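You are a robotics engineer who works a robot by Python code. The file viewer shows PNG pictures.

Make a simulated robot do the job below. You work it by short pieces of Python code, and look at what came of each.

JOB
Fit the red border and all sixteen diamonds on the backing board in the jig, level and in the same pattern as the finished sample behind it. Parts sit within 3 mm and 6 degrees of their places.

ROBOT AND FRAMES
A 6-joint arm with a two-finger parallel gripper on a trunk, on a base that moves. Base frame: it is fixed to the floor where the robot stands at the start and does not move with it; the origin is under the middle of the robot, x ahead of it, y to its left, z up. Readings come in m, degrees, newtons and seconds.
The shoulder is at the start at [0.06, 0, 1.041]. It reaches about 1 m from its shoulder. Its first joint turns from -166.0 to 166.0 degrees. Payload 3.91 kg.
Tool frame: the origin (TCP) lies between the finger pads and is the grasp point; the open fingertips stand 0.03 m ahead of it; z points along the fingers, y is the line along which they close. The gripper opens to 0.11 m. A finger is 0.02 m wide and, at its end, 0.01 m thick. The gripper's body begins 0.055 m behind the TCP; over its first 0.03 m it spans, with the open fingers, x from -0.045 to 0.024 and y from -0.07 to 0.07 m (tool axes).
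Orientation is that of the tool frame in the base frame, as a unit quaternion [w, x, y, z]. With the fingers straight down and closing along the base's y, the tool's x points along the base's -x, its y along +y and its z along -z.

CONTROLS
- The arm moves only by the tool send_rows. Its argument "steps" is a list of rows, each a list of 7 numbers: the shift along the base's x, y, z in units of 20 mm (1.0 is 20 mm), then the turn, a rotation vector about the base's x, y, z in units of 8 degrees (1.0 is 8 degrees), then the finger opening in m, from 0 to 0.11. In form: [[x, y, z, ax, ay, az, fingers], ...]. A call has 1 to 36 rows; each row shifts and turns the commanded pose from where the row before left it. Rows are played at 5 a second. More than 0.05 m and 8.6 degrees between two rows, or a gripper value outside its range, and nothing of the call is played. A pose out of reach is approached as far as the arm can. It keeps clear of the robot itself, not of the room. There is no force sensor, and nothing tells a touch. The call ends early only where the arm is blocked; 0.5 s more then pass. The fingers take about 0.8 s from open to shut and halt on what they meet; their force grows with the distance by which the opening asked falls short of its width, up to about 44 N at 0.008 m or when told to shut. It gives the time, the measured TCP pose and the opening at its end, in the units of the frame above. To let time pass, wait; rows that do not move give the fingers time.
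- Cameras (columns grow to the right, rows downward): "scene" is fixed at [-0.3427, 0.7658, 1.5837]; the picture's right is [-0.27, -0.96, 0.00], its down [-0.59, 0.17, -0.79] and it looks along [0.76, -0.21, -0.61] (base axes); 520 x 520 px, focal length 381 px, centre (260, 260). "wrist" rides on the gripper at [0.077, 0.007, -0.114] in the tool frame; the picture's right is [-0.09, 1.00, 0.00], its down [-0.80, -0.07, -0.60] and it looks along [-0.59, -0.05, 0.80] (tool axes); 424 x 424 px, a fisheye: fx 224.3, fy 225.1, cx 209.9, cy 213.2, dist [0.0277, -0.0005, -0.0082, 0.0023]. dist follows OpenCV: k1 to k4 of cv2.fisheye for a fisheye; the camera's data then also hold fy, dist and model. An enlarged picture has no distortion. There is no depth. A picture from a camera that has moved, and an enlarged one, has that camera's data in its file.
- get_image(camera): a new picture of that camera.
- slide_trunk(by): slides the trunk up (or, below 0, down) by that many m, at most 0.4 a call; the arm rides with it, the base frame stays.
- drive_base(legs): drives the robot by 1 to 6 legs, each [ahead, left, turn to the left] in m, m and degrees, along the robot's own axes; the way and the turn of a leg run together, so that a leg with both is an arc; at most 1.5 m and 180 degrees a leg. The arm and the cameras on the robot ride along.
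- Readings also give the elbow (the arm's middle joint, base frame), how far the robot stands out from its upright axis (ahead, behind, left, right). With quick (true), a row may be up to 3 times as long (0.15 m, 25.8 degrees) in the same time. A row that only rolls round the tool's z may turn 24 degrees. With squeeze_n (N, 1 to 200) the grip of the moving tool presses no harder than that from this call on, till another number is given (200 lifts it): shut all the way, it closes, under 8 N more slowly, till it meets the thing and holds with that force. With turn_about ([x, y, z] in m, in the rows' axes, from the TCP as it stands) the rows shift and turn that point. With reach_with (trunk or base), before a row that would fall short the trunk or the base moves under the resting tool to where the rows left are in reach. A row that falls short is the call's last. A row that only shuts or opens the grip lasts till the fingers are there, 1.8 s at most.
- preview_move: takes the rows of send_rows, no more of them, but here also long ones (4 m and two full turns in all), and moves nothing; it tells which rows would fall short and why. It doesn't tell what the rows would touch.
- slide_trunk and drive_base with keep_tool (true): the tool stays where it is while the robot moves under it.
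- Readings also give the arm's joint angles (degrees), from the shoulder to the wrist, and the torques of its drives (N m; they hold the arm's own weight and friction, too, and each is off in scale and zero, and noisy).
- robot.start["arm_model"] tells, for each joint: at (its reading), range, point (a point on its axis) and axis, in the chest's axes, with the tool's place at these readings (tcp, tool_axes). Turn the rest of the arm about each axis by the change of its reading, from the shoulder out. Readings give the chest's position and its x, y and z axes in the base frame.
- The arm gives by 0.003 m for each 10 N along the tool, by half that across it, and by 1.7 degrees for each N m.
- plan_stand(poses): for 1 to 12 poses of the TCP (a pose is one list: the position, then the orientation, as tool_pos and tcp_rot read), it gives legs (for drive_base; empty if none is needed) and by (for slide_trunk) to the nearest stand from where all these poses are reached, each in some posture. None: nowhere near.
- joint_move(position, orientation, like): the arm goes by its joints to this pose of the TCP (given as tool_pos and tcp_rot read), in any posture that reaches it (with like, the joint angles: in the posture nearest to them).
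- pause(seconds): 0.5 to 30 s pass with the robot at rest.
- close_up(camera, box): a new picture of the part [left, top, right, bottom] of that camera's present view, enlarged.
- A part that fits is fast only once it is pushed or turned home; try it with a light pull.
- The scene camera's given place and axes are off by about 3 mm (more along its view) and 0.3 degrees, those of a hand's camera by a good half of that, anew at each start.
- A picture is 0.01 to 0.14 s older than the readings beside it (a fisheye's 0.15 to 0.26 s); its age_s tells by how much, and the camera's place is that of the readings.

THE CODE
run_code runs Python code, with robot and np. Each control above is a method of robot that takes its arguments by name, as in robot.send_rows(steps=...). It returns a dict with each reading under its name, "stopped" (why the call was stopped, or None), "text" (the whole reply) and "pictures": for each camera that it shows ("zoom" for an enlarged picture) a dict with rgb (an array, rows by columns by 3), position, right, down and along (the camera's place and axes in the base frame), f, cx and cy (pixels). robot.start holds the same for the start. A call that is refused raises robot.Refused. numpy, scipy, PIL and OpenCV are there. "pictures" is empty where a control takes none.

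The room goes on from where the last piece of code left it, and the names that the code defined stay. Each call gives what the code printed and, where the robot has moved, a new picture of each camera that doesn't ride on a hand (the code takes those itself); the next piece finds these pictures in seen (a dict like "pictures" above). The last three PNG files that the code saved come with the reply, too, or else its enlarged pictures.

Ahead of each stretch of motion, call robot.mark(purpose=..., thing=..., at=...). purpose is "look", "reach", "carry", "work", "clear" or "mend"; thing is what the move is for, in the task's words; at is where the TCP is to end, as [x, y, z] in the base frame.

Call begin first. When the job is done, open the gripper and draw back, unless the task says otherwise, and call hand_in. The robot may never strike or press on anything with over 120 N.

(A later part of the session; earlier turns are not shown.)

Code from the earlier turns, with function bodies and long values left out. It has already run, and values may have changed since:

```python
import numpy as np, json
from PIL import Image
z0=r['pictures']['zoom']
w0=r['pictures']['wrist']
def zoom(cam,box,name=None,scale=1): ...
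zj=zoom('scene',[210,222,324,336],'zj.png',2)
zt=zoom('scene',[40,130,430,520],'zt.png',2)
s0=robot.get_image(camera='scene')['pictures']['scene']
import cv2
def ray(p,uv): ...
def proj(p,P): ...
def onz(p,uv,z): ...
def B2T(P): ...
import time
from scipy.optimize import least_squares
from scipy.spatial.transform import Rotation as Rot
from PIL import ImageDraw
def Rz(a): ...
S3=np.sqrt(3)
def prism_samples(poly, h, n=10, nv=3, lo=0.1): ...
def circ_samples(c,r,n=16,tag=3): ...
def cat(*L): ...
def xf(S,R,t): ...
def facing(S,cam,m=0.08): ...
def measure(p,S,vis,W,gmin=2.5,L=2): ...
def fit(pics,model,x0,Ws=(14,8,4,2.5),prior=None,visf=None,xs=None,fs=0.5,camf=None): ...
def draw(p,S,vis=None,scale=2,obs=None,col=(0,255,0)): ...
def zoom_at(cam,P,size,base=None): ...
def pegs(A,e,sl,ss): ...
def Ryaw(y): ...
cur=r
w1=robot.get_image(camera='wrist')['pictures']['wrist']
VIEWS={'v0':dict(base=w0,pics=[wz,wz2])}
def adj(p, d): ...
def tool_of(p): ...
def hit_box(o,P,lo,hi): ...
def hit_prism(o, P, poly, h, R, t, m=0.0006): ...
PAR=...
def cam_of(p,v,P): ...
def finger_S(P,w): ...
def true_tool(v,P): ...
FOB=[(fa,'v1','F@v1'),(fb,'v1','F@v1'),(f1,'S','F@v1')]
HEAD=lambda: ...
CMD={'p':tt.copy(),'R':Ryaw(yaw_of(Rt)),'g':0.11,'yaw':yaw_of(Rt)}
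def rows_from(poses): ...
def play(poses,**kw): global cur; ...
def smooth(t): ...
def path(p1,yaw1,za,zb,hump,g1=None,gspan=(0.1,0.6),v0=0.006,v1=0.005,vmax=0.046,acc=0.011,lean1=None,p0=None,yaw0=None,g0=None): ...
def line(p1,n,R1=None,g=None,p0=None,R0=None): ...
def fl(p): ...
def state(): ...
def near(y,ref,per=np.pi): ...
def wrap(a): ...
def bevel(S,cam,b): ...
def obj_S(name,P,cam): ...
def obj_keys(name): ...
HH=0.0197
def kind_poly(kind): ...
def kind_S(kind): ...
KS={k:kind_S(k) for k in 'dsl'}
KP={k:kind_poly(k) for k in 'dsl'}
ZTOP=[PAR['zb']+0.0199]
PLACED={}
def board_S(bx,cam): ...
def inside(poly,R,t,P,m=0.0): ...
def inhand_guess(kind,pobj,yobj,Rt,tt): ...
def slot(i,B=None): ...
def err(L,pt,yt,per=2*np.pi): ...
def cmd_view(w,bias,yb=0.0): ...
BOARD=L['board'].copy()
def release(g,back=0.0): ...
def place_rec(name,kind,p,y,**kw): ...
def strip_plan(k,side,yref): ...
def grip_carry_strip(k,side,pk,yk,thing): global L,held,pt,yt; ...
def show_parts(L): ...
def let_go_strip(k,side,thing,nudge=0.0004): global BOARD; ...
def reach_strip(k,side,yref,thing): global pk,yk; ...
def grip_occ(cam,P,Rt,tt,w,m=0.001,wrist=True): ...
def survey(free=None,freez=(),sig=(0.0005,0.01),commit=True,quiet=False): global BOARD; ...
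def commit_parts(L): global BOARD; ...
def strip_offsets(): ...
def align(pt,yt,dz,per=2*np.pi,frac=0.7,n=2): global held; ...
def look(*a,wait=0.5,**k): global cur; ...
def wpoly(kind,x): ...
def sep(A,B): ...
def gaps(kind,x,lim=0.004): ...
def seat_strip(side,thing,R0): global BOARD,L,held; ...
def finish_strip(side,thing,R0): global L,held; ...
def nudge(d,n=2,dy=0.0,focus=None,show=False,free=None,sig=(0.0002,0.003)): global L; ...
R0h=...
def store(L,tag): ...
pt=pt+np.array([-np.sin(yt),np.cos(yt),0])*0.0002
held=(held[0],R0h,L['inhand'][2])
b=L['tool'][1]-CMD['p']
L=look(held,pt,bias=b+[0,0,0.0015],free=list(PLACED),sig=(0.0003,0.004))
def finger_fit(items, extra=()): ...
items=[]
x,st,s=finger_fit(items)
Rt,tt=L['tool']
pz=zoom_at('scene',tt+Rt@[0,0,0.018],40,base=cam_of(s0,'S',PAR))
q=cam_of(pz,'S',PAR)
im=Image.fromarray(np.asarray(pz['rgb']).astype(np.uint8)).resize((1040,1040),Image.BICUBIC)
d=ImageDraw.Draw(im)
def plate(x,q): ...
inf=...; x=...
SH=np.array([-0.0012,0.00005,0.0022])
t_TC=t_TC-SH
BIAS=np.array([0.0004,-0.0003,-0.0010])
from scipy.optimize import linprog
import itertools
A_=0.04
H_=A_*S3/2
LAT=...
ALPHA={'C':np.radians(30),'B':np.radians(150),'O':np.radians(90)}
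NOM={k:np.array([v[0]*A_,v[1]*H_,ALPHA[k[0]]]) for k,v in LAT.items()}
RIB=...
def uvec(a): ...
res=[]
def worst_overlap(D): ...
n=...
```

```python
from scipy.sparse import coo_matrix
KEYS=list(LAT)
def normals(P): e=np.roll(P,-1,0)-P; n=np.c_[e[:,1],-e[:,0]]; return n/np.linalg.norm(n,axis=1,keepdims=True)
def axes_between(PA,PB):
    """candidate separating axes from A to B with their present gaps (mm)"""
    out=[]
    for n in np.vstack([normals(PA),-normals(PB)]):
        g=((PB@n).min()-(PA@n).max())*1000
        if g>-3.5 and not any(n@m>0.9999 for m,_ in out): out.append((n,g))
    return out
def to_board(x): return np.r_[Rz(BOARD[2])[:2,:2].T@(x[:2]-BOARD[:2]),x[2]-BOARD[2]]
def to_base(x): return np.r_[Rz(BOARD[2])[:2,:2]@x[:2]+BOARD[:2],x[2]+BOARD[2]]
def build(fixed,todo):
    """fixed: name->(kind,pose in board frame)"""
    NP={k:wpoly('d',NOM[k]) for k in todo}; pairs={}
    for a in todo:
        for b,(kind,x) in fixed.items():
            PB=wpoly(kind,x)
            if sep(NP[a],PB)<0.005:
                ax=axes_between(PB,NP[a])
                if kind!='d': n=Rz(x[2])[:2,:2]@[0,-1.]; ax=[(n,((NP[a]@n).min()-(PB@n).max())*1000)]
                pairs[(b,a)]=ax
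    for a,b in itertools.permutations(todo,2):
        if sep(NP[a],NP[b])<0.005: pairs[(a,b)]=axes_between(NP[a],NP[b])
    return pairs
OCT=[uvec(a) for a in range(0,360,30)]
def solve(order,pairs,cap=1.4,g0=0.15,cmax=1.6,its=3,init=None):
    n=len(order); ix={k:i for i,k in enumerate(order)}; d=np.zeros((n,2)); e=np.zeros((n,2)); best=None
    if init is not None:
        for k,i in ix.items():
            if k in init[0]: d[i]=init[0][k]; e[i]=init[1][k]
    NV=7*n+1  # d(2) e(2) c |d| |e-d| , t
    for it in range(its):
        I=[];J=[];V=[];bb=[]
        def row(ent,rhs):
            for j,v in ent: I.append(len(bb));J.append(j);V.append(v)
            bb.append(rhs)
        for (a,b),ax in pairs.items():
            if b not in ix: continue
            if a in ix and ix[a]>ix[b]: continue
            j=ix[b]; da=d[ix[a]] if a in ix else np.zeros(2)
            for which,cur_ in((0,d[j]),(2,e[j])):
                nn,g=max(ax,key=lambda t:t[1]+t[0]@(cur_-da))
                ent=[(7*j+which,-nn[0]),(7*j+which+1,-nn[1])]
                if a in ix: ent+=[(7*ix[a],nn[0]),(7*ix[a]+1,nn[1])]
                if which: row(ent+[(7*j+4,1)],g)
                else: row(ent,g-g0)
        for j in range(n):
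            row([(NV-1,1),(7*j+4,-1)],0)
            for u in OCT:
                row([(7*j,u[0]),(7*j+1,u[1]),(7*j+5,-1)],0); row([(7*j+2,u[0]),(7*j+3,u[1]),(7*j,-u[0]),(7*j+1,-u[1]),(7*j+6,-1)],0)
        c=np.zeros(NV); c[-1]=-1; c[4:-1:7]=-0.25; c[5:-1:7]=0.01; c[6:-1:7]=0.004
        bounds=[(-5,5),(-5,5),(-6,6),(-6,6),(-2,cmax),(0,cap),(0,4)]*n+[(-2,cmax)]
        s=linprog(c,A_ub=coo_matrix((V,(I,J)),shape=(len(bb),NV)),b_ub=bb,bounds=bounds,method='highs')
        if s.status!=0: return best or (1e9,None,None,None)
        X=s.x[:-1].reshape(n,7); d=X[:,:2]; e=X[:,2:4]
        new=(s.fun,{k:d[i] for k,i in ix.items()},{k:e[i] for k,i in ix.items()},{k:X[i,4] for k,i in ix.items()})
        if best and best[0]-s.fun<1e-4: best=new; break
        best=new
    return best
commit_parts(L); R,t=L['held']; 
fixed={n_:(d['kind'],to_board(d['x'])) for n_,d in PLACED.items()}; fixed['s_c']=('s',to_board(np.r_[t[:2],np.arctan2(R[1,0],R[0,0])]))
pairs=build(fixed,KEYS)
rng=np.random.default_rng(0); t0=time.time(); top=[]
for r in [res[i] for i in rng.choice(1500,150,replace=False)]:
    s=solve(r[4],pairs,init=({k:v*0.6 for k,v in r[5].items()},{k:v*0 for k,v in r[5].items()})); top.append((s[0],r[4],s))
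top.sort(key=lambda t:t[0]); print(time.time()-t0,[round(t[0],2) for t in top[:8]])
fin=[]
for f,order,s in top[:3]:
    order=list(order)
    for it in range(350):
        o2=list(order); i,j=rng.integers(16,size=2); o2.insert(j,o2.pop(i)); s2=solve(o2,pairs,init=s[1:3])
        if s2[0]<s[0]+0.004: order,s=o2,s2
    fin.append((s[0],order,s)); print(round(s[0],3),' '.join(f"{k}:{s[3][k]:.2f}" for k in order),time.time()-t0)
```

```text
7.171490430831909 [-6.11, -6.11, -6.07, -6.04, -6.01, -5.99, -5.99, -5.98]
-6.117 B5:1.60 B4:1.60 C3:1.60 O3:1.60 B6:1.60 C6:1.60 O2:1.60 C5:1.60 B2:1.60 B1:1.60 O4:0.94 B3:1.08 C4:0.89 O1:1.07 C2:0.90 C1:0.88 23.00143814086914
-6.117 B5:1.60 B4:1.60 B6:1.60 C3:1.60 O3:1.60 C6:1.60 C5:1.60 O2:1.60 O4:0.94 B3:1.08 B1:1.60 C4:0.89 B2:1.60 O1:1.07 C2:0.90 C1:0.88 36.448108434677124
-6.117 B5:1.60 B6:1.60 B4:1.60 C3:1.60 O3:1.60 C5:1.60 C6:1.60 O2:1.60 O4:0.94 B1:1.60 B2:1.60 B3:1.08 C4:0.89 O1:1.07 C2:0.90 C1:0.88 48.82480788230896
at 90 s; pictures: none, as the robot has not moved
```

```python
ORDER='B5 B4 C3 O3 B6 C6 O2 C5 B2 B1 O4 B3 C4 O1 C2 C1'.split()
def locate(w,held=None,width=None,free=(),pics=None,Ws=((12,0),(6,0),(3,0),(3,4),(2.5,2.5)),show=True,freez=(),sig=(0.0003,0.006),quiet=False,hsig=1.0,sigs={},tsig=0.001):
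    width=cur['grip_width'] if width is None else width
    Wd=np.array([PAR[f'W{i}'] for i in range(6)]); free=list(free); nf=len(free); x=np.zeros(15+4*nf)
    def sg_of(n_):
        s=sigs.get(n_,sig if PLACED[n_]['kind']=='d' else (0.0002,0.003)); return [s[0],s[0],s[1],0.003 if n_ in freez else 1e-5]
    sg=np.r_[[tsig]*3,[0.0025]*3,np.array([0.0015,0.0005,0.0012,0.008,0.015,0.008])*hsig,0.0004,0.0004,0.003,np.concatenate([sg_of(n_) for n_ in free]) if nf else []]
    wb={k:w[k] for k in('position','right','down','along')}|{'_f':0}
    def tool(x): return tool_of(adj(wb,x[:6]))
    def heldpose(x):
        Rt,tt=tool(x); return Rt@Rot.from_rotvec(x[9:12]).as_matrix()@held[1], tt+Rt@(held[2]+x[6:9])
    def ppose(n_,x):
        d=x[15+4*free.index(n_):][:4] if n_ in free else np.zeros(4); X=PLACED[n_]['x']+d[:3]
        xy=Rz(x[14])[:2,:2]@(X[:2]-BOARD[:2])+BOARD[:2]+x[12:14]
        return Rz(X[2]+x[14]),np.array([xy[0],xy[1],ZTOP[0]+PLACED[n_].get('dz',0)+d[3]])
    SC={id(p):cam_of(p,'S',PAR) for c,p in pics if c=='S'}
    def cam(c,p,x): return adj(p,Wd+x[:6]) if c=='W' else SC[id(p)]
    def samples(n_,x,cp):
        if n_=='B': return board_S(BOARD+x[12:15],cp)
        if n_=='H': return bevel(xf(KS[held[0]],*heldpose(x)),cp,PAR['b'])
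        return bevel(xf(KS[PLACED[n_]['kind']],*ppose(n_,x)),cp,PAR['b'])
    names=['B']+(['H'] if held else [])+list(PLACED)
    for Ww,Wsn in Ws:
        ob=[]; Rt,tt=tool(x); VIS={}
        solids={n_:(KP[PLACED[n_]['kind']],)+ppose(n_,x) for n_ in PLACED}
        if held: solids['H']=(KP[held[0]],)+heldpose(x)
        for c,p in pics:
            W=Ww if c=='W' else Wsn
            if W==0: continue
            q=cam(c,p,x); cp=q['position']; N=p['rgb'].shape[0]
            for n_ in names:
                if (c,n_) not in VIS:
                    S=samples(n_,x,cp); vis,sil=facing(S,cp,0.0); P=S[0]
                    d=cp-P; ds=np.linalg.norm(d,axis=1); d/=ds[:,None]
                    sp=np.minimum(np.abs((S[2]*d).sum(1)),np.abs((S[3]*d).sum(1)))*(0.008 if n_=='B' else 0.02)/ds
                    vis&=((P-cp)@q['along'])>0.02
                    if n_ in PLACED: vis&=S[4]!=3
                    vis&=~grip_occ(cp,P,Rt,tt,width,0.0012,c=='W')
                    if c=='S':
                        o=Rt.T@(cp-tt); vis&=~hit_box(o,(P-tt)@Rt,np.array([0.04,-0.02,-0.15]),np.array([0.105,0.035,-0.09]))
                    for m_,(poly,R,t) in solids.items():
                        if m_==n_ or not vis.any(): continue
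                        i=np.nonzero(vis)[0]; vis[i[hit_prism(cp,P[i],poly,HH,R,t,0.0011 if (n_=='H' or m_=='H') else 0.0016)]]=False
                    VIS[c,n_]=(S,vis,sil,sp)
                S,vis,sil,sp=VIS[c,n_]
                if vis.sum()<3: continue
                sp=sp*p['f']; vis=vis&~((S[4]<=2)&~sil&((sp<3)&(sp>1) if n_=='B' else sp<4))
                uv=proj(q,S[0]); vis&=(uv>4).all(1)&(uv<N-4).all(1)
                if vis.sum()<3: continue
                idx,uv,nr=measure(q,S,vis,W)
                if len(idx)<3: continue
                tg=S[4][idx]; wt=np.where(tg==1,0.4 if n_=='H' else 0.1,np.where(tg==2,0.3,np.where(tg==6,0.3,np.where(tg==3,0.5,1.0))))*0.6
                ks=(list(range(6)) if (c=='W' or n_=='H') else [])+(list(range(6,12)) if n_=='H' else [12,13,14])+([15+4*free.index(n_)+j for j in range(4 if n_ in freez else 3)] if n_ in free else [])
                ob.append(dict(c=c,p=p,n=n_,idx=idx,uv=uv,nr=nr,wt=wt,ks=ks,cc=np.full(len(idx),max(0.7,W/4))))
        def rs(o,x):
            q=cam(o['c'],o['p'],x); return ((proj(q,samples(o['n'],x,q['position'])[0][o['idx']])-o['uv'])*o['nr']).sum(1)
        for o in ob:
            o['r0']=rs(o,x); J=np.zeros((len(o['idx']),len(x)))
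            for j in o['ks']:
                x2=x.copy(); x2[j]+=1e-5; J[:,j]=(rs(o,x2)-o['r0'])/1e-5
            o['J']=J
        J=np.vstack([o['J'] for o in ob]); r0,wt,c0=(np.concatenate([o[k] for o in ob]) for k in('r0','wt','cc')); dx=np.zeros(len(x))
        for it in range(30):
            r=r0+J@dx; cc=c0*(1 if it>4 else 2); ww=wt/(1+(r/cc)**2)/cc**2/3
            H=J.T@(J*ww[:,None])+np.diag(1/sg**2); dx-=np.linalg.solve(H,J.T@(ww*r)+(x+dx)/sg**2)
        x=x+dx
    C=np.linalg.inv(H); out=dict(x=x,sd=np.sqrt(np.diag(C)),tool=tool(x),board=BOARD+x[12:15],pics=pics,ob=ob,w=w)
    for o in ob: o['r']=o['r0']+o['J']@dx
    out['parts']={n_:ppose(n_,x) for n_ in PLACED}; out['psd']={n_:out['sd'][15+4*i:19+4*i] for i,n_ in enumerate(free)}; out['pd']={n_:x[15+4*i:19+4*i] for i,n_ in enumerate(free)}
    out['wcam']=cam('W',w,x)
    if held:
        out['held']=heldpose(x); Rt,tt=out['tool']; out['inhand']=(held[0],Rt.T@out['held'][0],Rt.T@(out['held'][1]-tt))
    if not quiet:
        st={}
        for o in ob: st.setdefault(o['c']+':'+(o['n'] if o['n'] in('B','H') else 'P'),[]).append(o['r'])
        print(' fit',' '.join(f"{k} {len(np.concatenate(v))}/{np.median(np.abs(np.concatenate(v))):.2f}" for k,v in st.items()),'| board shift',(x[12:14]*1000).round(2),np.degrees(x[14]).round(2))
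        print(' tool-cmd mm',((out['tool'][1]-CMD['p'])*1000).round(2),'deg',np.degrees(Rot.from_matrix(out['tool'][0]@CMD['R'].T).as_rotvec()).round(2),end='')
        if held: print(' | in hand mm',(out['inhand'][2]*1000).round(2),'turned',np.degrees(x[9:12]).round(2),'tilt',np.degrees(out['held'][0][:2,2]).round(2),end='')
        print()
    if show:
        ims=[]
        for c,p in ([cp_ for cp_ in pics if cp_[0]=='W'][:2]+[cp_ for cp_ in pics if cp_[0]=='S'])[:3]:
            q=cam(c,p,x); sc=560/p['rgb'].shape[0]; im=Image.fromarray(np.asarray(p['rgb']).astype(np.uint8)).resize((560,560),Image.BICUBIC); d=ImageDraw.Draw(im)
            for o in ob:
                if o['p'] is p:
                    for (u,v),r_ in zip(proj(q,samples(o['n'],x,q['position'])[0][o['idx']])*sc,o['r']): d.rectangle([u-1,v-1,u,v],fill=(0,255,0) if abs(r_)<1 else (255,0,255))
            ims.append(np.asarray(im))
        Image.fromarray(np.hstack(ims)).save('loc.png')
    return out
def show_parts(L,lim=0.00015):
    s=[f"{n_}({d[0]*1000:.2f},{d[1]*1000:.2f},{np.degrees(d[2]):.2f}°"+(f",z{d[3]*1000:.2f})" if abs(d[3])>1e-5 else ")") for n_,d in L['pd'].items() if np.linalg.norm(d[[0,1,3]])>lim or abs(d[2])>0.004]
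    if s: print(' moved:',' '.join(s))
def survey(freez=(),sigs={},commit=True,Ws=((0,5),(0,3),(0,2)),show=False):
    pics=[('S',zoom('scene',b)) for b in([222,240,292,310],[250,236,320,306])]
    Ls=locate(dict(w0)|cmd_view(w0,BIAS),None,pics=pics,free=list(PLACED),freez=freez,Ws=Ws,sigs=sigs,show=show,quiet=True)
    print(' survey: board shift',((Ls['board']-BOARD)*[1000,1000,57.3]).round(2)); show_parts(Ls)
    if commit: commit_parts(Ls)
    return Ls
DEPTH=0.0065; OPEN=0.046
def tile_pick_pose(k,s,lean=0.0,depth=DEPTH):
    al=PAR[k+'.a']; yk=near(al+s*np.pi/3-np.pi/2,HEAD())
    Rk=Ryaw(yk)@Rot.from_rotvec([0,lean,0]).as_matrix(); c=np.array([PAR[k+'.x'],PAR[k+'.y'],PAR['zt']])
    tip=c-[0,0,depth-0.0098*abs(np.sin(lean))]
    return tip-Rk[:,2]*0.03,yk,Rk,c
def reach_tile(k,s,thing,lean=0.0,depth=DEPTH,za=0.925,zb=0.922,hump=0.96,op=OPEN):
    global PICK
    pk,yk,Rk,c=tile_pick_pose(k,s,lean,depth)
    tr=path(pk-BIAS,yk,za,zb,hump,g1=op,lean1=[0,lean,0]); pv=robot.preview_move(steps=rows_from(tr))['text']; assert 'every row' in pv,pv
    robot.mark(purpose='reach',thing=thing,at=fl(pk)); play(tr)
    PICK=dict(k=k,s=s,lean=lean,pk=pk,yk=yk,Rk=Rk,c=c,thing=thing); print('reached',k,'phi',np.degrees(yk-HEAD()).round(1),len(tr),'rows')
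R,t=L['held']; xs_c=np.r_[t[:2],np.arctan2(R[1,0],R[0,0])]
let_go_strip('s_c',3,'short red border strip',0.0003); PLACED['s_c']['x']=np.r_[xs_c[:2],near(xs_c[2],PLACED['s_c']['x'][2],2*np.pi)]
reach_tile('b_b',1,'brown diamond',za=0.93)
cur=robot.pause(seconds=0.5); w=state()
sc=zoom_at('scene',PICK['c'],50,base=cam_of(s0,'S',PAR)); wz_=zoom('wrist',[150,130,270,250])
Image.fromarray(np.hstack([cv2.resize(np.asarray(p['rgb']).astype(np.uint8),(800,800),interpolation=cv2.INTER_CUBIC) for p in(sc,wz_)])).save('m.png')
survey(sigs={'s_c':(0.0005,0.005)}); strip_offsets()
```

```text
reached b_b phi 56.8 10 rows
cmd [0.252  0.7091 0.8931] cam-cmd mm [-1.2   1.54 -1.61] deg [-0.04  0.17 -0.24] | read-cmd [-1.7  1.4 -0.1] grip 0.0461 t 93.3
 survey: board shift [ 0.02 -0.04  0.  ]
   l_a along, outward mm [0.31 0.37] deg -0.04
   s_a along, outward mm [ 0.6  -0.52] deg 0.08
   l_b along, outward mm [-0.85 -0.21] deg -0.12
   s_b along, outward mm [-0.15  0.41] deg 0.08
   s_d along, outward mm [-0.11  0.32] deg 0.03
   s_c along, outward mm [-0.13 -0.23] deg 0.02
at 93 s; pictures: scene, m.png
```

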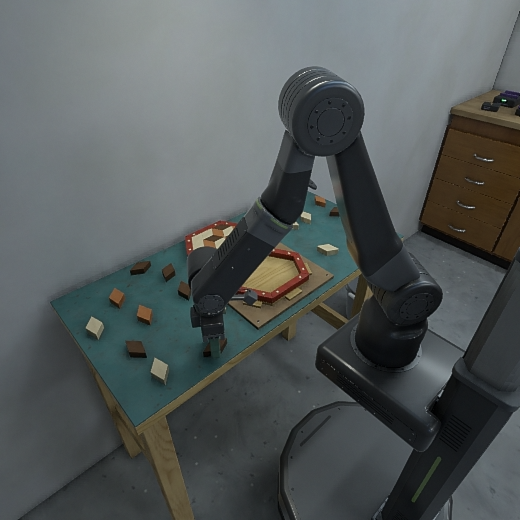

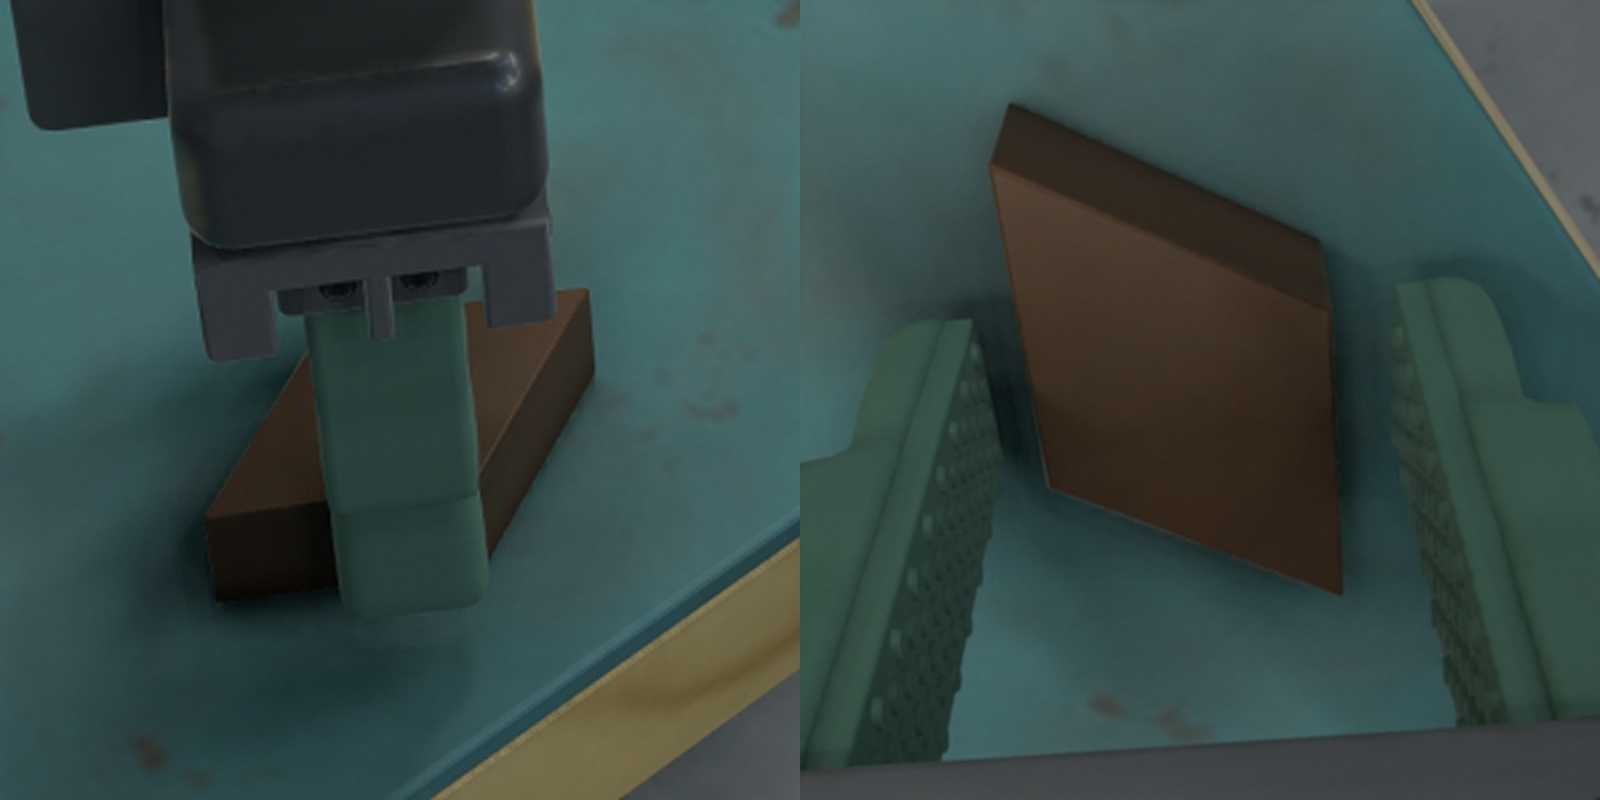

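```python
PEGR=0.0029
_PG=pegs(0.04,PAR['ep'],0.088,0.048); _BS=cat(*[circ_samples([c[0],c[1],0],PEGR,10,tag=4) for c in _PG])
def board_S(bx,cam): return xf(_BS,Rz(bx[2]),[bx[0],bx[1],ZTOP[0]+0.0])
_hp=hit_prism
def hit_prism(o,P,poly,h,R,t,m=0.0006):
    r=_hp(o,P,poly,h,R,t,m)
    if len(poly)==4 and abs(t[2]-ZTOP[0])<0.002 and np.ptp(poly[:,0])>0.09:   # a seated strip does not hide its own peg tops
        r&=~(inside(poly,R,t,P,-0.005)&(np.abs(P[:,2]-ZTOP[0])<1e-6))
    return r
# re-find the board from its peg tops
qs_=[cam_of(zoom('scene',b),'S',PAR) for b in([222,240,292,310],[250,236,320,306])]
Rt,tt=CMD['R'],CMD['p']
x,inf=fit(qs_,lambda x,q:board_S(x,None),BOARD,Ws=(3,2.5,2),xs=[1e-3,1e-3,1e-2]); print('pegs say',((x-BOARD)*[1000,1000,57.3]).round(2),inf['n'],inf['med'])
BOARD=x; strip_offsets()
draw(qs_[1],board_S(BOARD,None)).save('f1.png')
def plan(cap=1.5,g0=0.15,order=None):
    global PLAN
    todo=[k for k in (order or ORDER) if k not in PLACED]
    fixed={n_:(d['kind'],to_board(d['x'])) for n_,d in PLACED.items()}
    pr=build(fixed,todo)
    for c_,g_ in((cap,g0),(cap,0.0),(cap+0.3,0.0),(cap+0.7,0.0)):
        s=solve(todo,pr,cap=c_,g0=g_,init=PLAN[1:3] if PLAN else None,its=4)
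        if s[1] is not None: break
    PLAN=s; print(' plan',(c_,g_),' '.join(f"{k}:{s[3][k]:.2f}" for k in todo if s[3][k]<1.59),'| next',todo[0],'d',s[1][todo[0]].round(2),'e',s[2][todo[0]].round(2)); return s
PLAN=fin[0][2]; plan()
def target(slot_,which=1):
    return to_base(NOM[slot_]+np.r_[PLAN[which][slot_]/1000,0])
def carry_tile(slot_,za=0.925,hump=0.97,force=20,hover=0.004):
    global held,L,R0h,SLOT
    k=PICK['k']; SLOT=slot_
    play([(CMD['p'],CMD['R'],0.0)],squeeze_n=force); print(' grip',cur['grip_width']); assert 0.031<cur['grip_width']<0.036
    held=inhand_guess('d',PICK['c'],PAR[k+'.a'],PICK['Rk'],PICK['pk']); R0h=held[1]
    e=target(slot_,2); y1=near(PICK['yk']+e[2]-PAR[k+'.a'],HEAD()); R1=Ryaw(y1)@Rot.from_rotvec([0,PICK['lean'],0]).as_matrix()
    top=np.r_[e[:2],ZTOP[0]+0.02+hover]; p1=top-R1@held[2]
    tr=path(p1-BIAS,y1,za,p1[2]+0.006,hump,lean1=[0,PICK['lean'],0]); pv=robot.preview_move(steps=rows_from(tr))['text']; assert 'every row' in pv,pv
    robot.mark(purpose='carry',thing=PICK['thing'],at=fl(p1-[0,0,0.016])); play(tr)
    print(' over',slot_,'phi',np.degrees(y1-HEAD()).round(1),len(tr),'rows'); return measure_tile(2)
def measure_tile(which,bias=None,sigs=None,show=True,hsig=1.0,Ws=None):
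    global L,held
    last=[n_ for n_ in PLACED if PLACED[n_].get('new')]
    e=target(SLOT,which); kw={} if Ws is None else dict(Ws=Ws)
    L=look(held,np.r_[e[:2],ZTOP[0]+0.012],bias=bias,free=list(PLACED),sigs=sigs or {n_:(0.0005,0.01) for n_ in last},show=show,hsig=hsig,**kw); show_parts(L); commit_parts(L)
    for n_ in last: PLACED[n_]['new']=False
    held=(held[0],R0h,L['inhand'][2]); R,t=L['held']; x=np.r_[t[:2],near(np.arctan2(R[1,0],R[0,0]),e[2])]; L['hx']=x
    d=to_board(x)-NOM[SLOT]; Rt,tt=L['tool']
    tipz=min((tt+Rt@[a,0,0.03])[2] for a in(-0.0098,0.0098)); L['tipz']=tipz
    print(f" {SLOT}: off nominal {(d[:2]*1000).round(2)} yaw {np.degrees(d[2]):.2f}; plan d {PLAN[1][SLOT].round(2)} e {PLAN[2][SLOT].round(2)}; top {1000*(t[2]-ZTOP[0]):.2f} tips {1000*(tipz-ZTOP[0]):.2f}; gaps",gaps('d',x)); store(L,SLOT)
    return L
L=carry_tile('B5')
```

```text
pegs say [ 0.7  -0.21 -0.02] 113 0.18869961856349665
   l_a along, outward mm [-0.21 -0.16] deg -0.02
   s_a along, outward mm [-0.14 -0.36] deg 0.1
   l_b along, outward mm [-0.37  0.32] deg -0.1
   s_b along, outward mm [0.53 0.24] deg 0.09
   s_d along, outward mm [ 0.08 -0.38] deg 0.05
   s_c along, outward mm [-0.37  0.47] deg 0.04
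 plan (1.5, 0.15) O4:0.94 B3:1.07 C4:0.86 O1:1.06 C2:0.91 C1:0.92 | next B5 d [-0.56 -0.51] e [0.28 0.94]
 grip 0.0334
 over B5 phi 30.0 11 rows
 fit W:B 59/0.28 W:H 84/0.28 W:P 327/0.15 S:B 150/0.18 S:H 168/0.27 S:P 795/0.20 | board shift [-0.1  -0.01] -0.01
 tool-cmd mm [-0.13 -0.99 -1.45] deg [ 0.04 -0.1   0.08] | in hand mm [ 0.79 -0.06 22.41] turned [-0.03  0.05 -0.13] tilt [-0.04 -0.01]
 moved: s_a(0.02,0.27,-0.04°)
 B5: off nominal [ 1.15 -0.37] yaw 0.22; plan d [-0.56 -0.51] e [0.28 0.94]; top 24.64 tips 17.03; gaps {'l_b': 0.22, 's_c': 1.6}
at 98 s; pictures: scene, f1.png, loc.png
```

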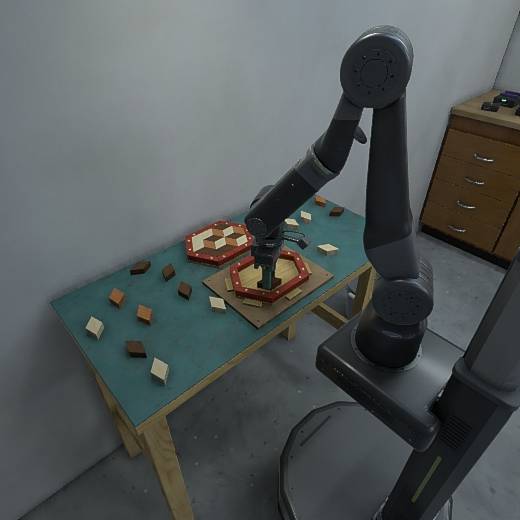

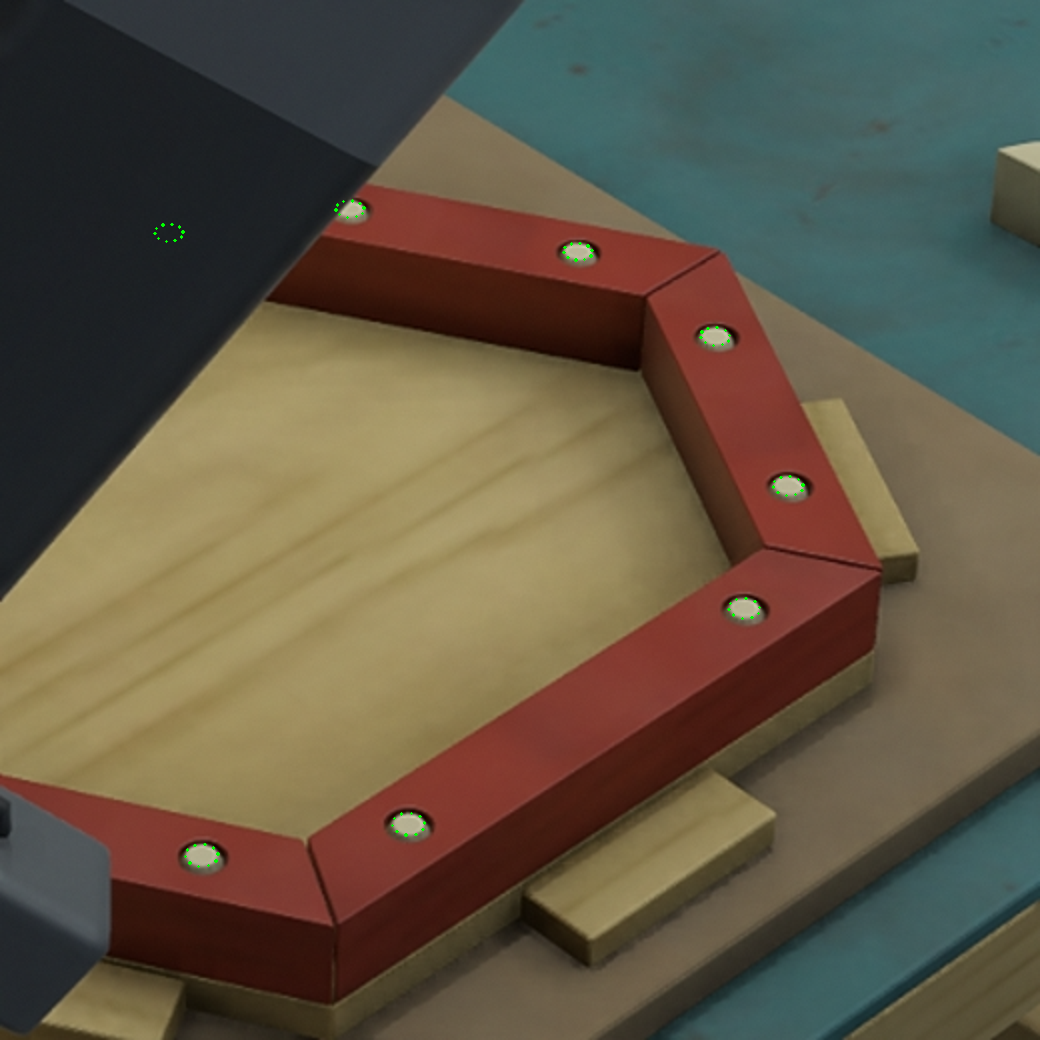

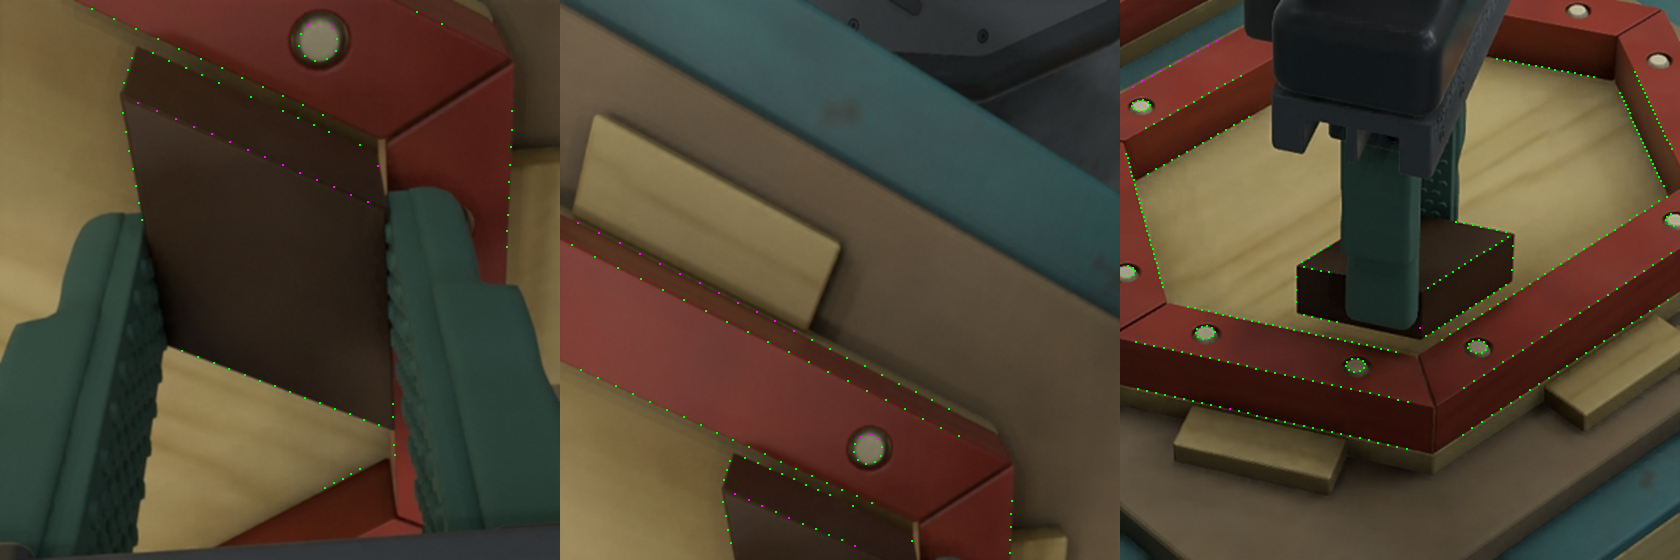

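```python
BIN=np.array([0.0006,-0.00045]); BLOG=[]
def aim(xt,bxy):
    """commanded xy and rotation that put the held diamond at xt, for a tool offset bxy"""
    R,t=L['held']; Rt,tt=L['tool']; dy=xt[2]-near(L['hx'][2],xt[2]); off=Rz(dy)@((t-R[:,2]*0.008)-tt)
    return xt[:2]-off[:2]-bxy,Rz(dy)@CMD['R']
def logb(tag):
    b=L['tool'][1]-CMD['p']; BLOG.append((tag,SLOT,round(float(np.degrees(CMD['yaw']-HEAD()))),(b*1000).round(2)))
def enter(tips=0.0014,slide=False,bxy=None,depth=None):
    bxy=BIN if bxy is None else bxy
    xy,R1=aim(target(SLOT,2),bxy); z0=CMD['p'][2]; b=L['tool'][1]-CMD['p']; gap=L['held'][1][2]-ZTOP[0]-0.02
    dz=L['tipz']-ZTOP[0]-tips if depth is None else gap+depth
    zs=[max(gap-0.003,0),max(gap-0.0012,0),gap+0.0006,gap+0.003]; zs=[z for z in zs if z<dz-0.0005]
    n=int(np.ceil((dz-zs[-1])/0.0036)); zs+=list(np.linspace(zs[-1],dz,n+1)[1:])
    tr=[(np.r_[xy,z0-z],R1,CMD['g']) for z in zs]
    if slide:
        xy2,R2=aim(target(SLOT,1),bxy)
        if np.linalg.norm(xy2-xy)>0.0002: tr[-1]=(np.r_[xy+(xy2-xy)*0.4,z0-dz+0.0008],R1,CMD['g']); tr+=[(np.r_[xy+(xy2-xy)*0.85,z0-dz+0.0003],R1,CMD['g']),(np.r_[xy2,z0-dz],R2,CMD['g'])]
    robot.mark(purpose='carry',thing=PICK['thing'],at=fl(tr[-1][0])); play(tr)
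    measure_tile(1 if slide else 2,bias=np.r_[bxy,b[2]]); logb('slide' if slide else 'enter'); print(' torques',cur['joint torques'])
logb('arrive'); plan(); enter()
```

```text
plan (1.5, 0.15) O4:1.01 B3:1.09 C4:0.86 O1:1.07 C2:0.86 C1:0.88 | next B5 d [-0.57 -0.47] e [0.24 0.98]
 fit W:B 47/0.40 W:H 55/0.39 W:P 262/0.27 S:B 135/0.20 S:H 96/0.17 S:P 661/0.24 | board shift [ 0.01 -0.  ] 0.01
 tool-cmd mm [ 0.56 -0.3  -1.15] deg [ 0.1  -0.05 -0.11] | in hand mm [ 0.66 -0.11 22.58] turned [-0.16  0.21 -0.11] tilt [ 0.19 -0.01]
 B5: off nominal [0.01 1.13] yaw -0.22; plan d [-0.57 -0.47] e [0.24 0.98]; top 9.14 tips 1.70; gaps {'l_b': 1.69, 's_c': 1.48}
 torques [-1.03, -14.24, -1.2, -3.61, -0.51, 0.25, 0.04]
at 100 s; pictures: scene, loc.png
```

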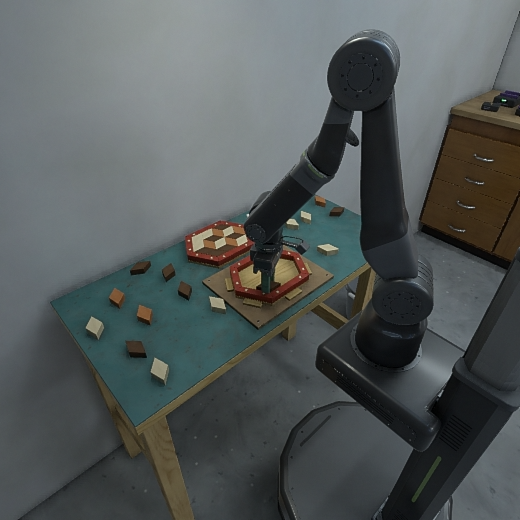

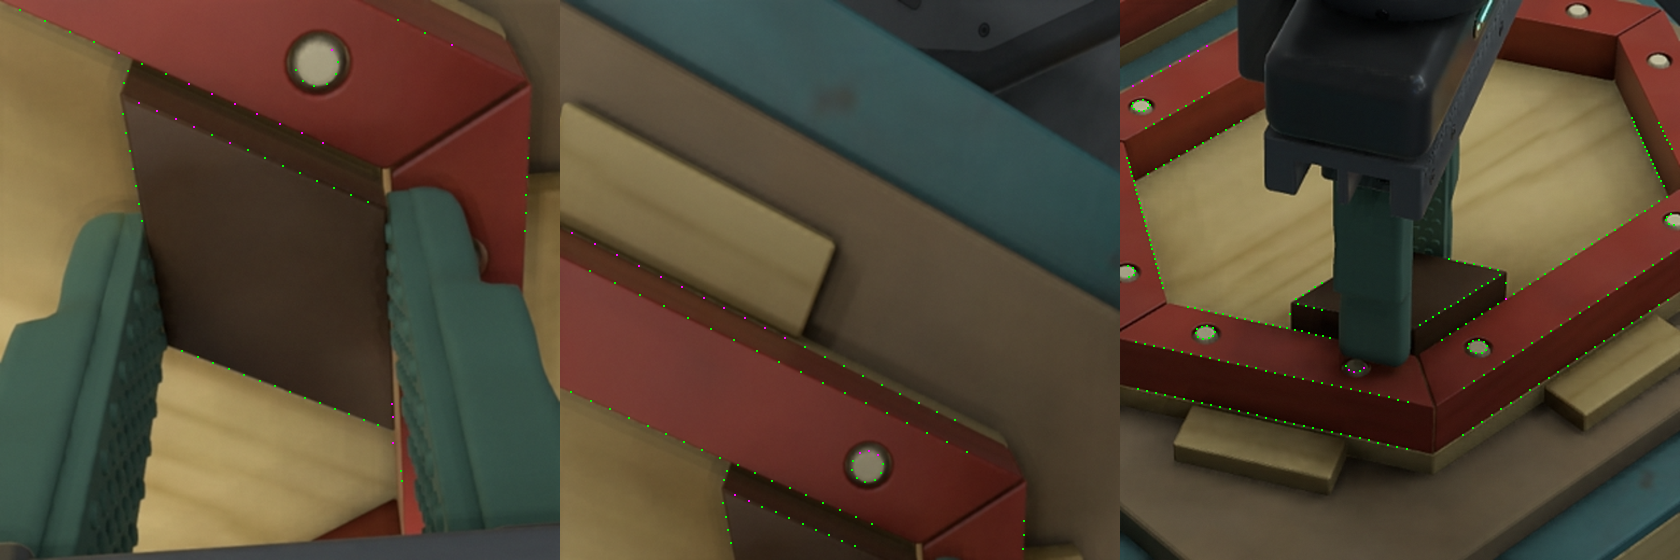

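```python
def slide(xt=None,bxy=None,tips=0.0011,n=2):
    bxy=BIN if bxy is None else bxy; xt=target(SLOT,1) if xt is None else xt
    xy,R1=aim(xt,bxy); b=L['tool'][1]-CMD['p']; dz=max(L['tipz']-ZTOP[0]-tips,0)
    play(line(np.r_[xy,CMD['p'][2]-dz],n,R1)); measure_tile(1,bias=np.r_[bxy,b[2]]); logb('nudge'); print(' torques',cur['joint torques'])
slide()
```

```text
fit W:B 46/0.35 W:H 52/0.43 W:P 242/0.24 S:B 130/0.20 S:H 96/0.20 S:P 605/0.27 | board shift [-0.04 -0.01] -0.01
 tool-cmd mm [ 0.56 -0.5  -1.34] deg [ 0.03 -0.09  0.07] | in hand mm [ 0.69 -0.1  22.54] turned [-0.11  0.18 -0.11] tilt [0.1  0.06]
 B5: off nominal [-0.48 -0.5 ] yaw 0.19; plan d [-0.57 -0.47] e [0.24 0.98]; top 8.38 tips 0.91; gaps {'l_b': 0.27, 's_c': 0.17}
 torques [-1.4, -13.83, -1.02, -3.06, -0.32, 0.39, -0.04]
at 101 s; pictures: scene, loc.png
```

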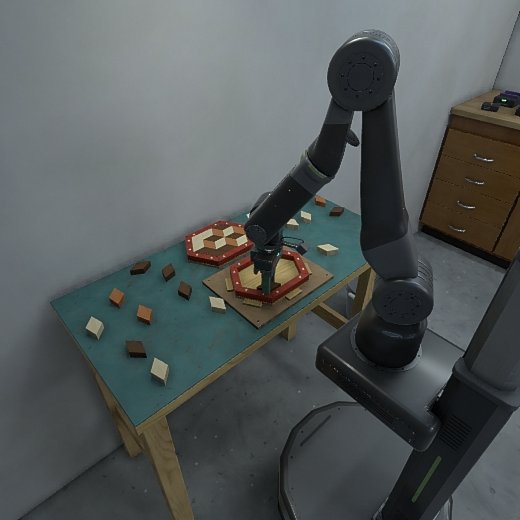

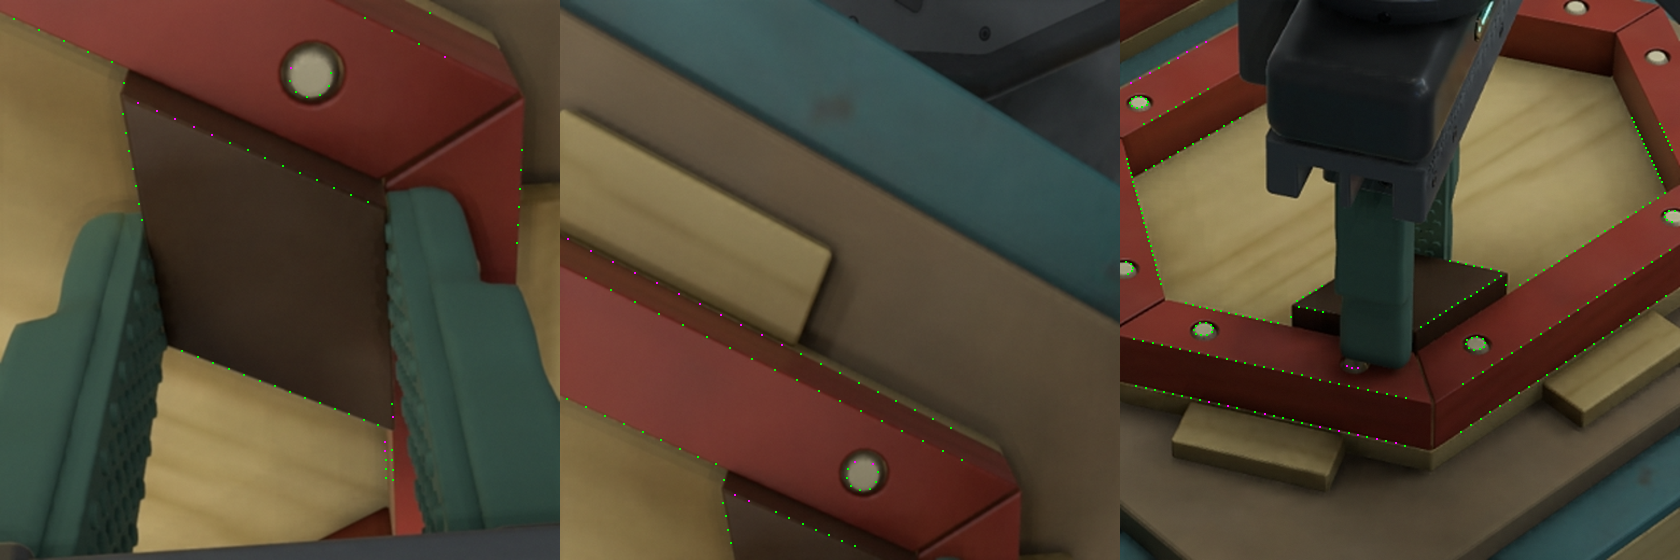

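```python
def let_go(check=True,show=True):
    global L,cur
    b=L['tool'][1]-CMD['p']; x=L['hx']
    robot.mark(purpose='clear',thing=PICK['thing'],at=fl(CMD['p']+[0,0,0.03]))
    play([(CMD['p'],CMD['R'],OPEN)]); PLACED[SLOT]=dict(kind='d',x=x.copy(),new=True,src=PICK['k'])
    if check:
        L=look(None,np.r_[x[:2],ZTOP[0]],bias=b,free=list(PLACED),sigs={SLOT:(0.0008,0.015)},freez=[SLOT],wait=0,show=show,tsig=0.0004,Ws=((8,0),(4,0),(3,4),(2.5,2.5))); show_parts(L); commit_parts(L)
        d=to_board(PLACED[SLOT]['x'])-NOM[SLOT]; g=gaps('d',PLACED[SLOT]['x']); g.pop(SLOT)
        print(f" {SLOT} lies at {(d[:2]*1000).round(2)} yaw {np.degrees(d[2]):.2f} dz {L['pd'][SLOT][3]*1000:.2f}±{L['psd'][SLOT][3]*1000:.2f}",g)
let_go()
```

```text
fit W:B 46/0.29 W:P 272/0.21 S:B 120/0.17 S:P 636/0.28 | board shift [-0.1   0.04] 0.0
 tool-cmd mm [ 0.28 -0.74 -1.59] deg [-0.05  0.04 -0.01]
 B5 lies at [-0.5  -0.36] yaw 0.09 dz -0.04±0.21 {'l_b': 0.46, 's_c': 0.28}
at 102 s; pictures: scene, loc.png
```

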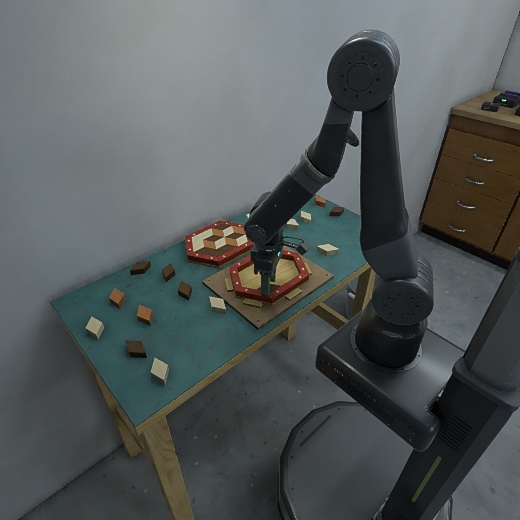

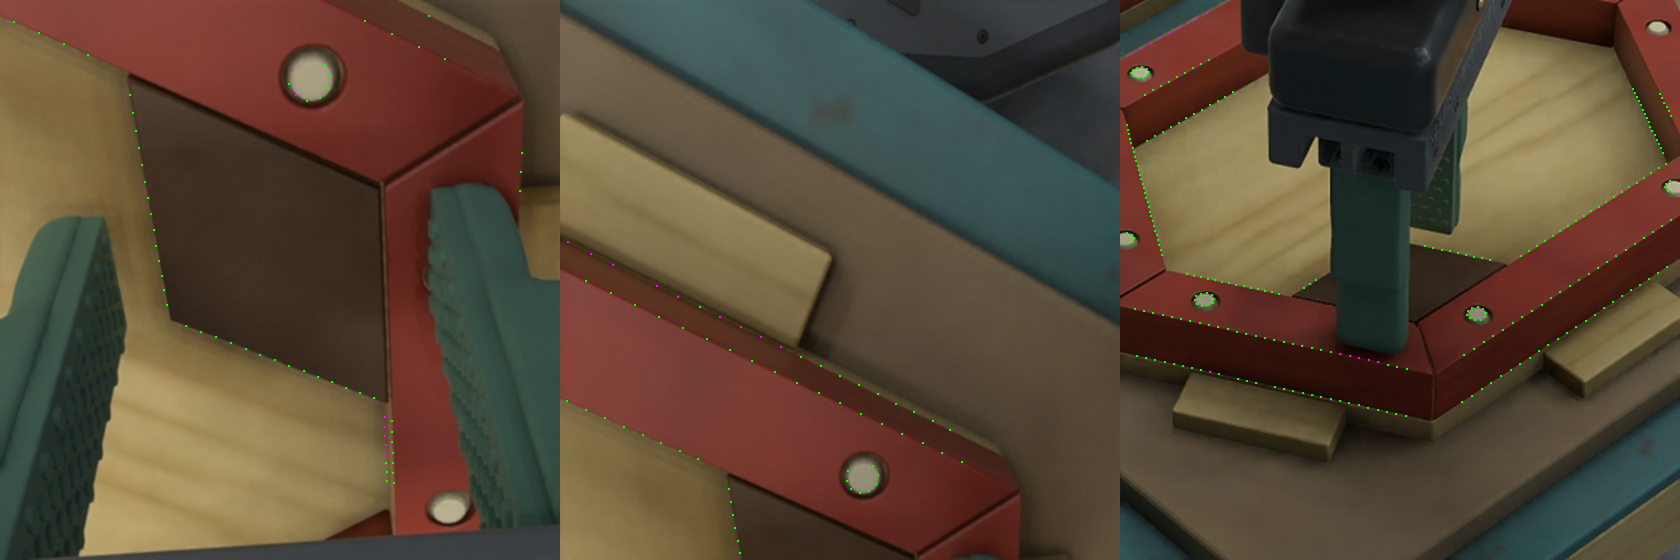

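```python
q=cam_of(w1,'v1',PAR); Rt,tt=true_tool('v1',PAR)
for uv in [(150,497),(688,465),(113,568),(727,543),(72,685),(779,665)]:
    d=Rt.T@ray(q,np.array(uv)/2)[0]; o=Rt.T@(q['position']-tt); print(uv,(o+d*(0.024-o[0])/d[0]).round(4))
a=zoom('scene',[10,430,100,520]); b_=zoom('scene',[385,205,445,265])
Image.fromarray(np.hstack([cv2.resize((np.asarray(p['rgb'])*1.8).clip(0,255).astype(np.uint8),(780,780),interpolation=cv2.INTER_CUBIC) for p in(a,)]+[cv2.resize((np.asarray(zoom('scene',[40,250,160,370])['rgb'])*1.5).clip(0,255).astype(np.uint8),(780,780))])).save('m.png')
qa=cam_of(a,'S',PAR); g=cv2.GaussianBlur(np.asarray(a['rgb']).astype(np.float32).mean(2),(0,0),2)
for u in(150,250,350,450):
    gy=np.gradient(g[:,u]); v=np.abs(gy[10:-10]).argmax()+10; P=onz(qa,[(u+.5,v+.5)],0.0)[0]; print(u,v,to_board(np.r_[P[:2],0])[:2].round(4))
for k in('b_e','o_c'): print(k,to_board(np.array([PAR[k+'.x'],PAR[k+'.y'],0]))[:2].round(4))
print('table back edge',[to_board(np.r_[onz(cam_of(zt,'S',PAR),np.array([uv])/2,PAR['zt']-0.02)[0][:2],0])[:2].round(4) for uv in((693,153),(27,460))])
```

```text
(150, 497) [ 0.024  -0.0534 -0.0571]
(688, 465) [ 0.024   0.0546 -0.0579]
(113, 568) [ 0.024  -0.053  -0.0759]
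(727, 543) [ 0.024   0.0532 -0.0772]
(72, 685) [ 0.024  -0.0504 -0.0995]
(779, 665) [ 0.024   0.0519 -0.0996]
150 440 [-0.82    0.3613]
250 368 [-0.7579  0.3612]
350 296 [-0.6929  0.3611]
450 224 [-0.6247  0.361 ]
b_e [-0.2495  0.2925]
o_c [0.3925 0.2877]
table back edge [array([0.4977, 0.3387]), array([-0.4998,  0.337 ])]
at 102 s; pictures: m.png
```

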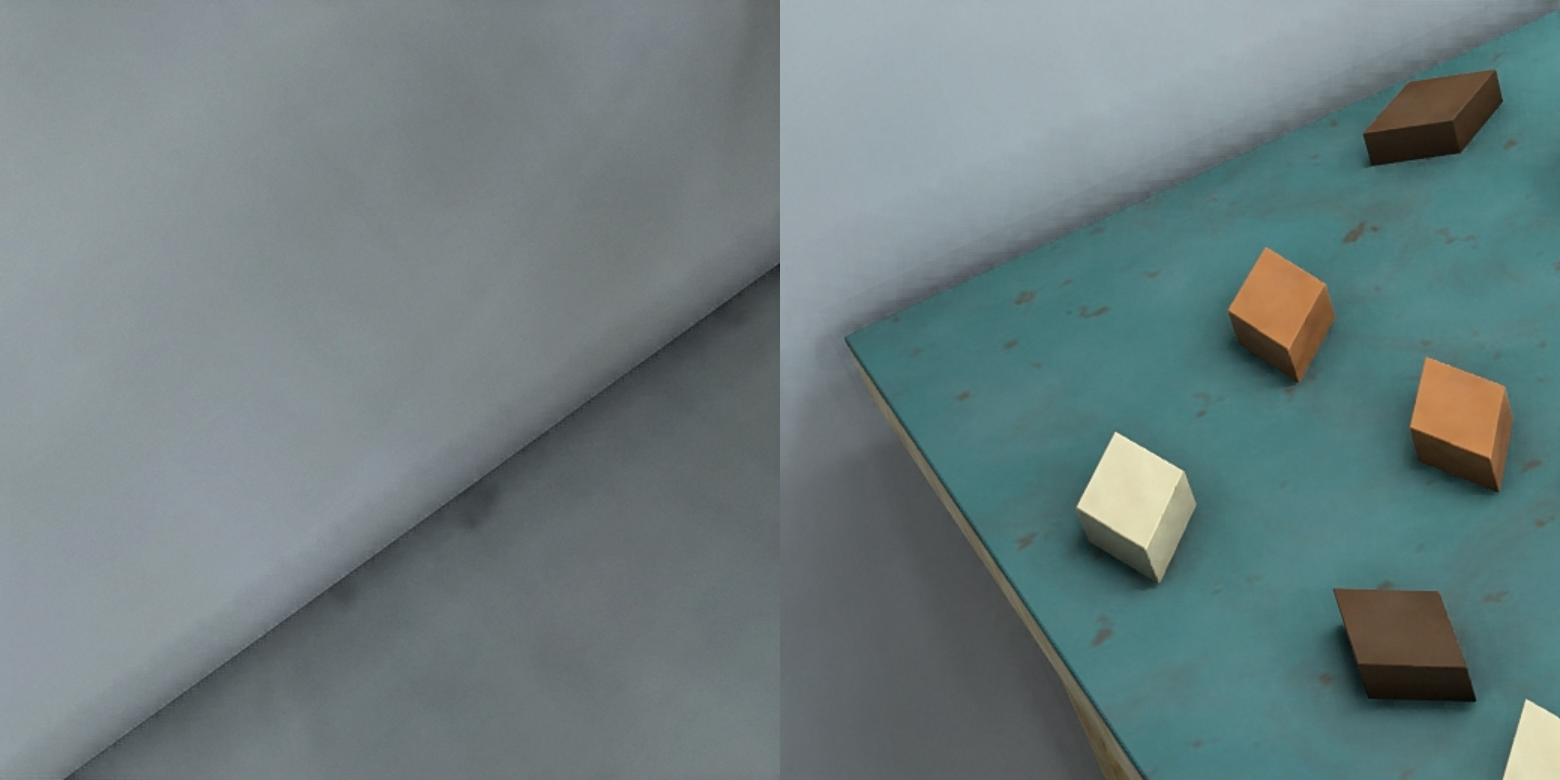

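```python
def pick_view(size=50):
    global cur
    sc=zoom_at('scene',PICK['c']+[0,0,0.02 if size<80 else 0.1],size,base=cam_of(s0,'S',PAR)); wz_=zoom('wrist',[140,120,280,260])
    Image.fromarray(np.hstack([cv2.resize(np.asarray(p['rgb']).astype(np.uint8),(700,700),interpolation=cv2.INTER_CUBIC) for p in(sc,wz_)])).save('m.png')
    print(' read-cmd',((np.array(cur['tool_pos'])-CMD['p'])*1000).round(1),cur['joint torques'])
reach_tile('b_e',1,'brown diamond',lean=np.radians(-10),depth=0.007)
pick_view(150)
```

```text
reached b_e phi 61.2 14 rows
 read-cmd [-1.7  0.9 -1.8] [-1.33, -29.27, -1.09, -7.47, -0.79, -0.04, 0.08]
at 106 s; pictures: scene, m.png
```

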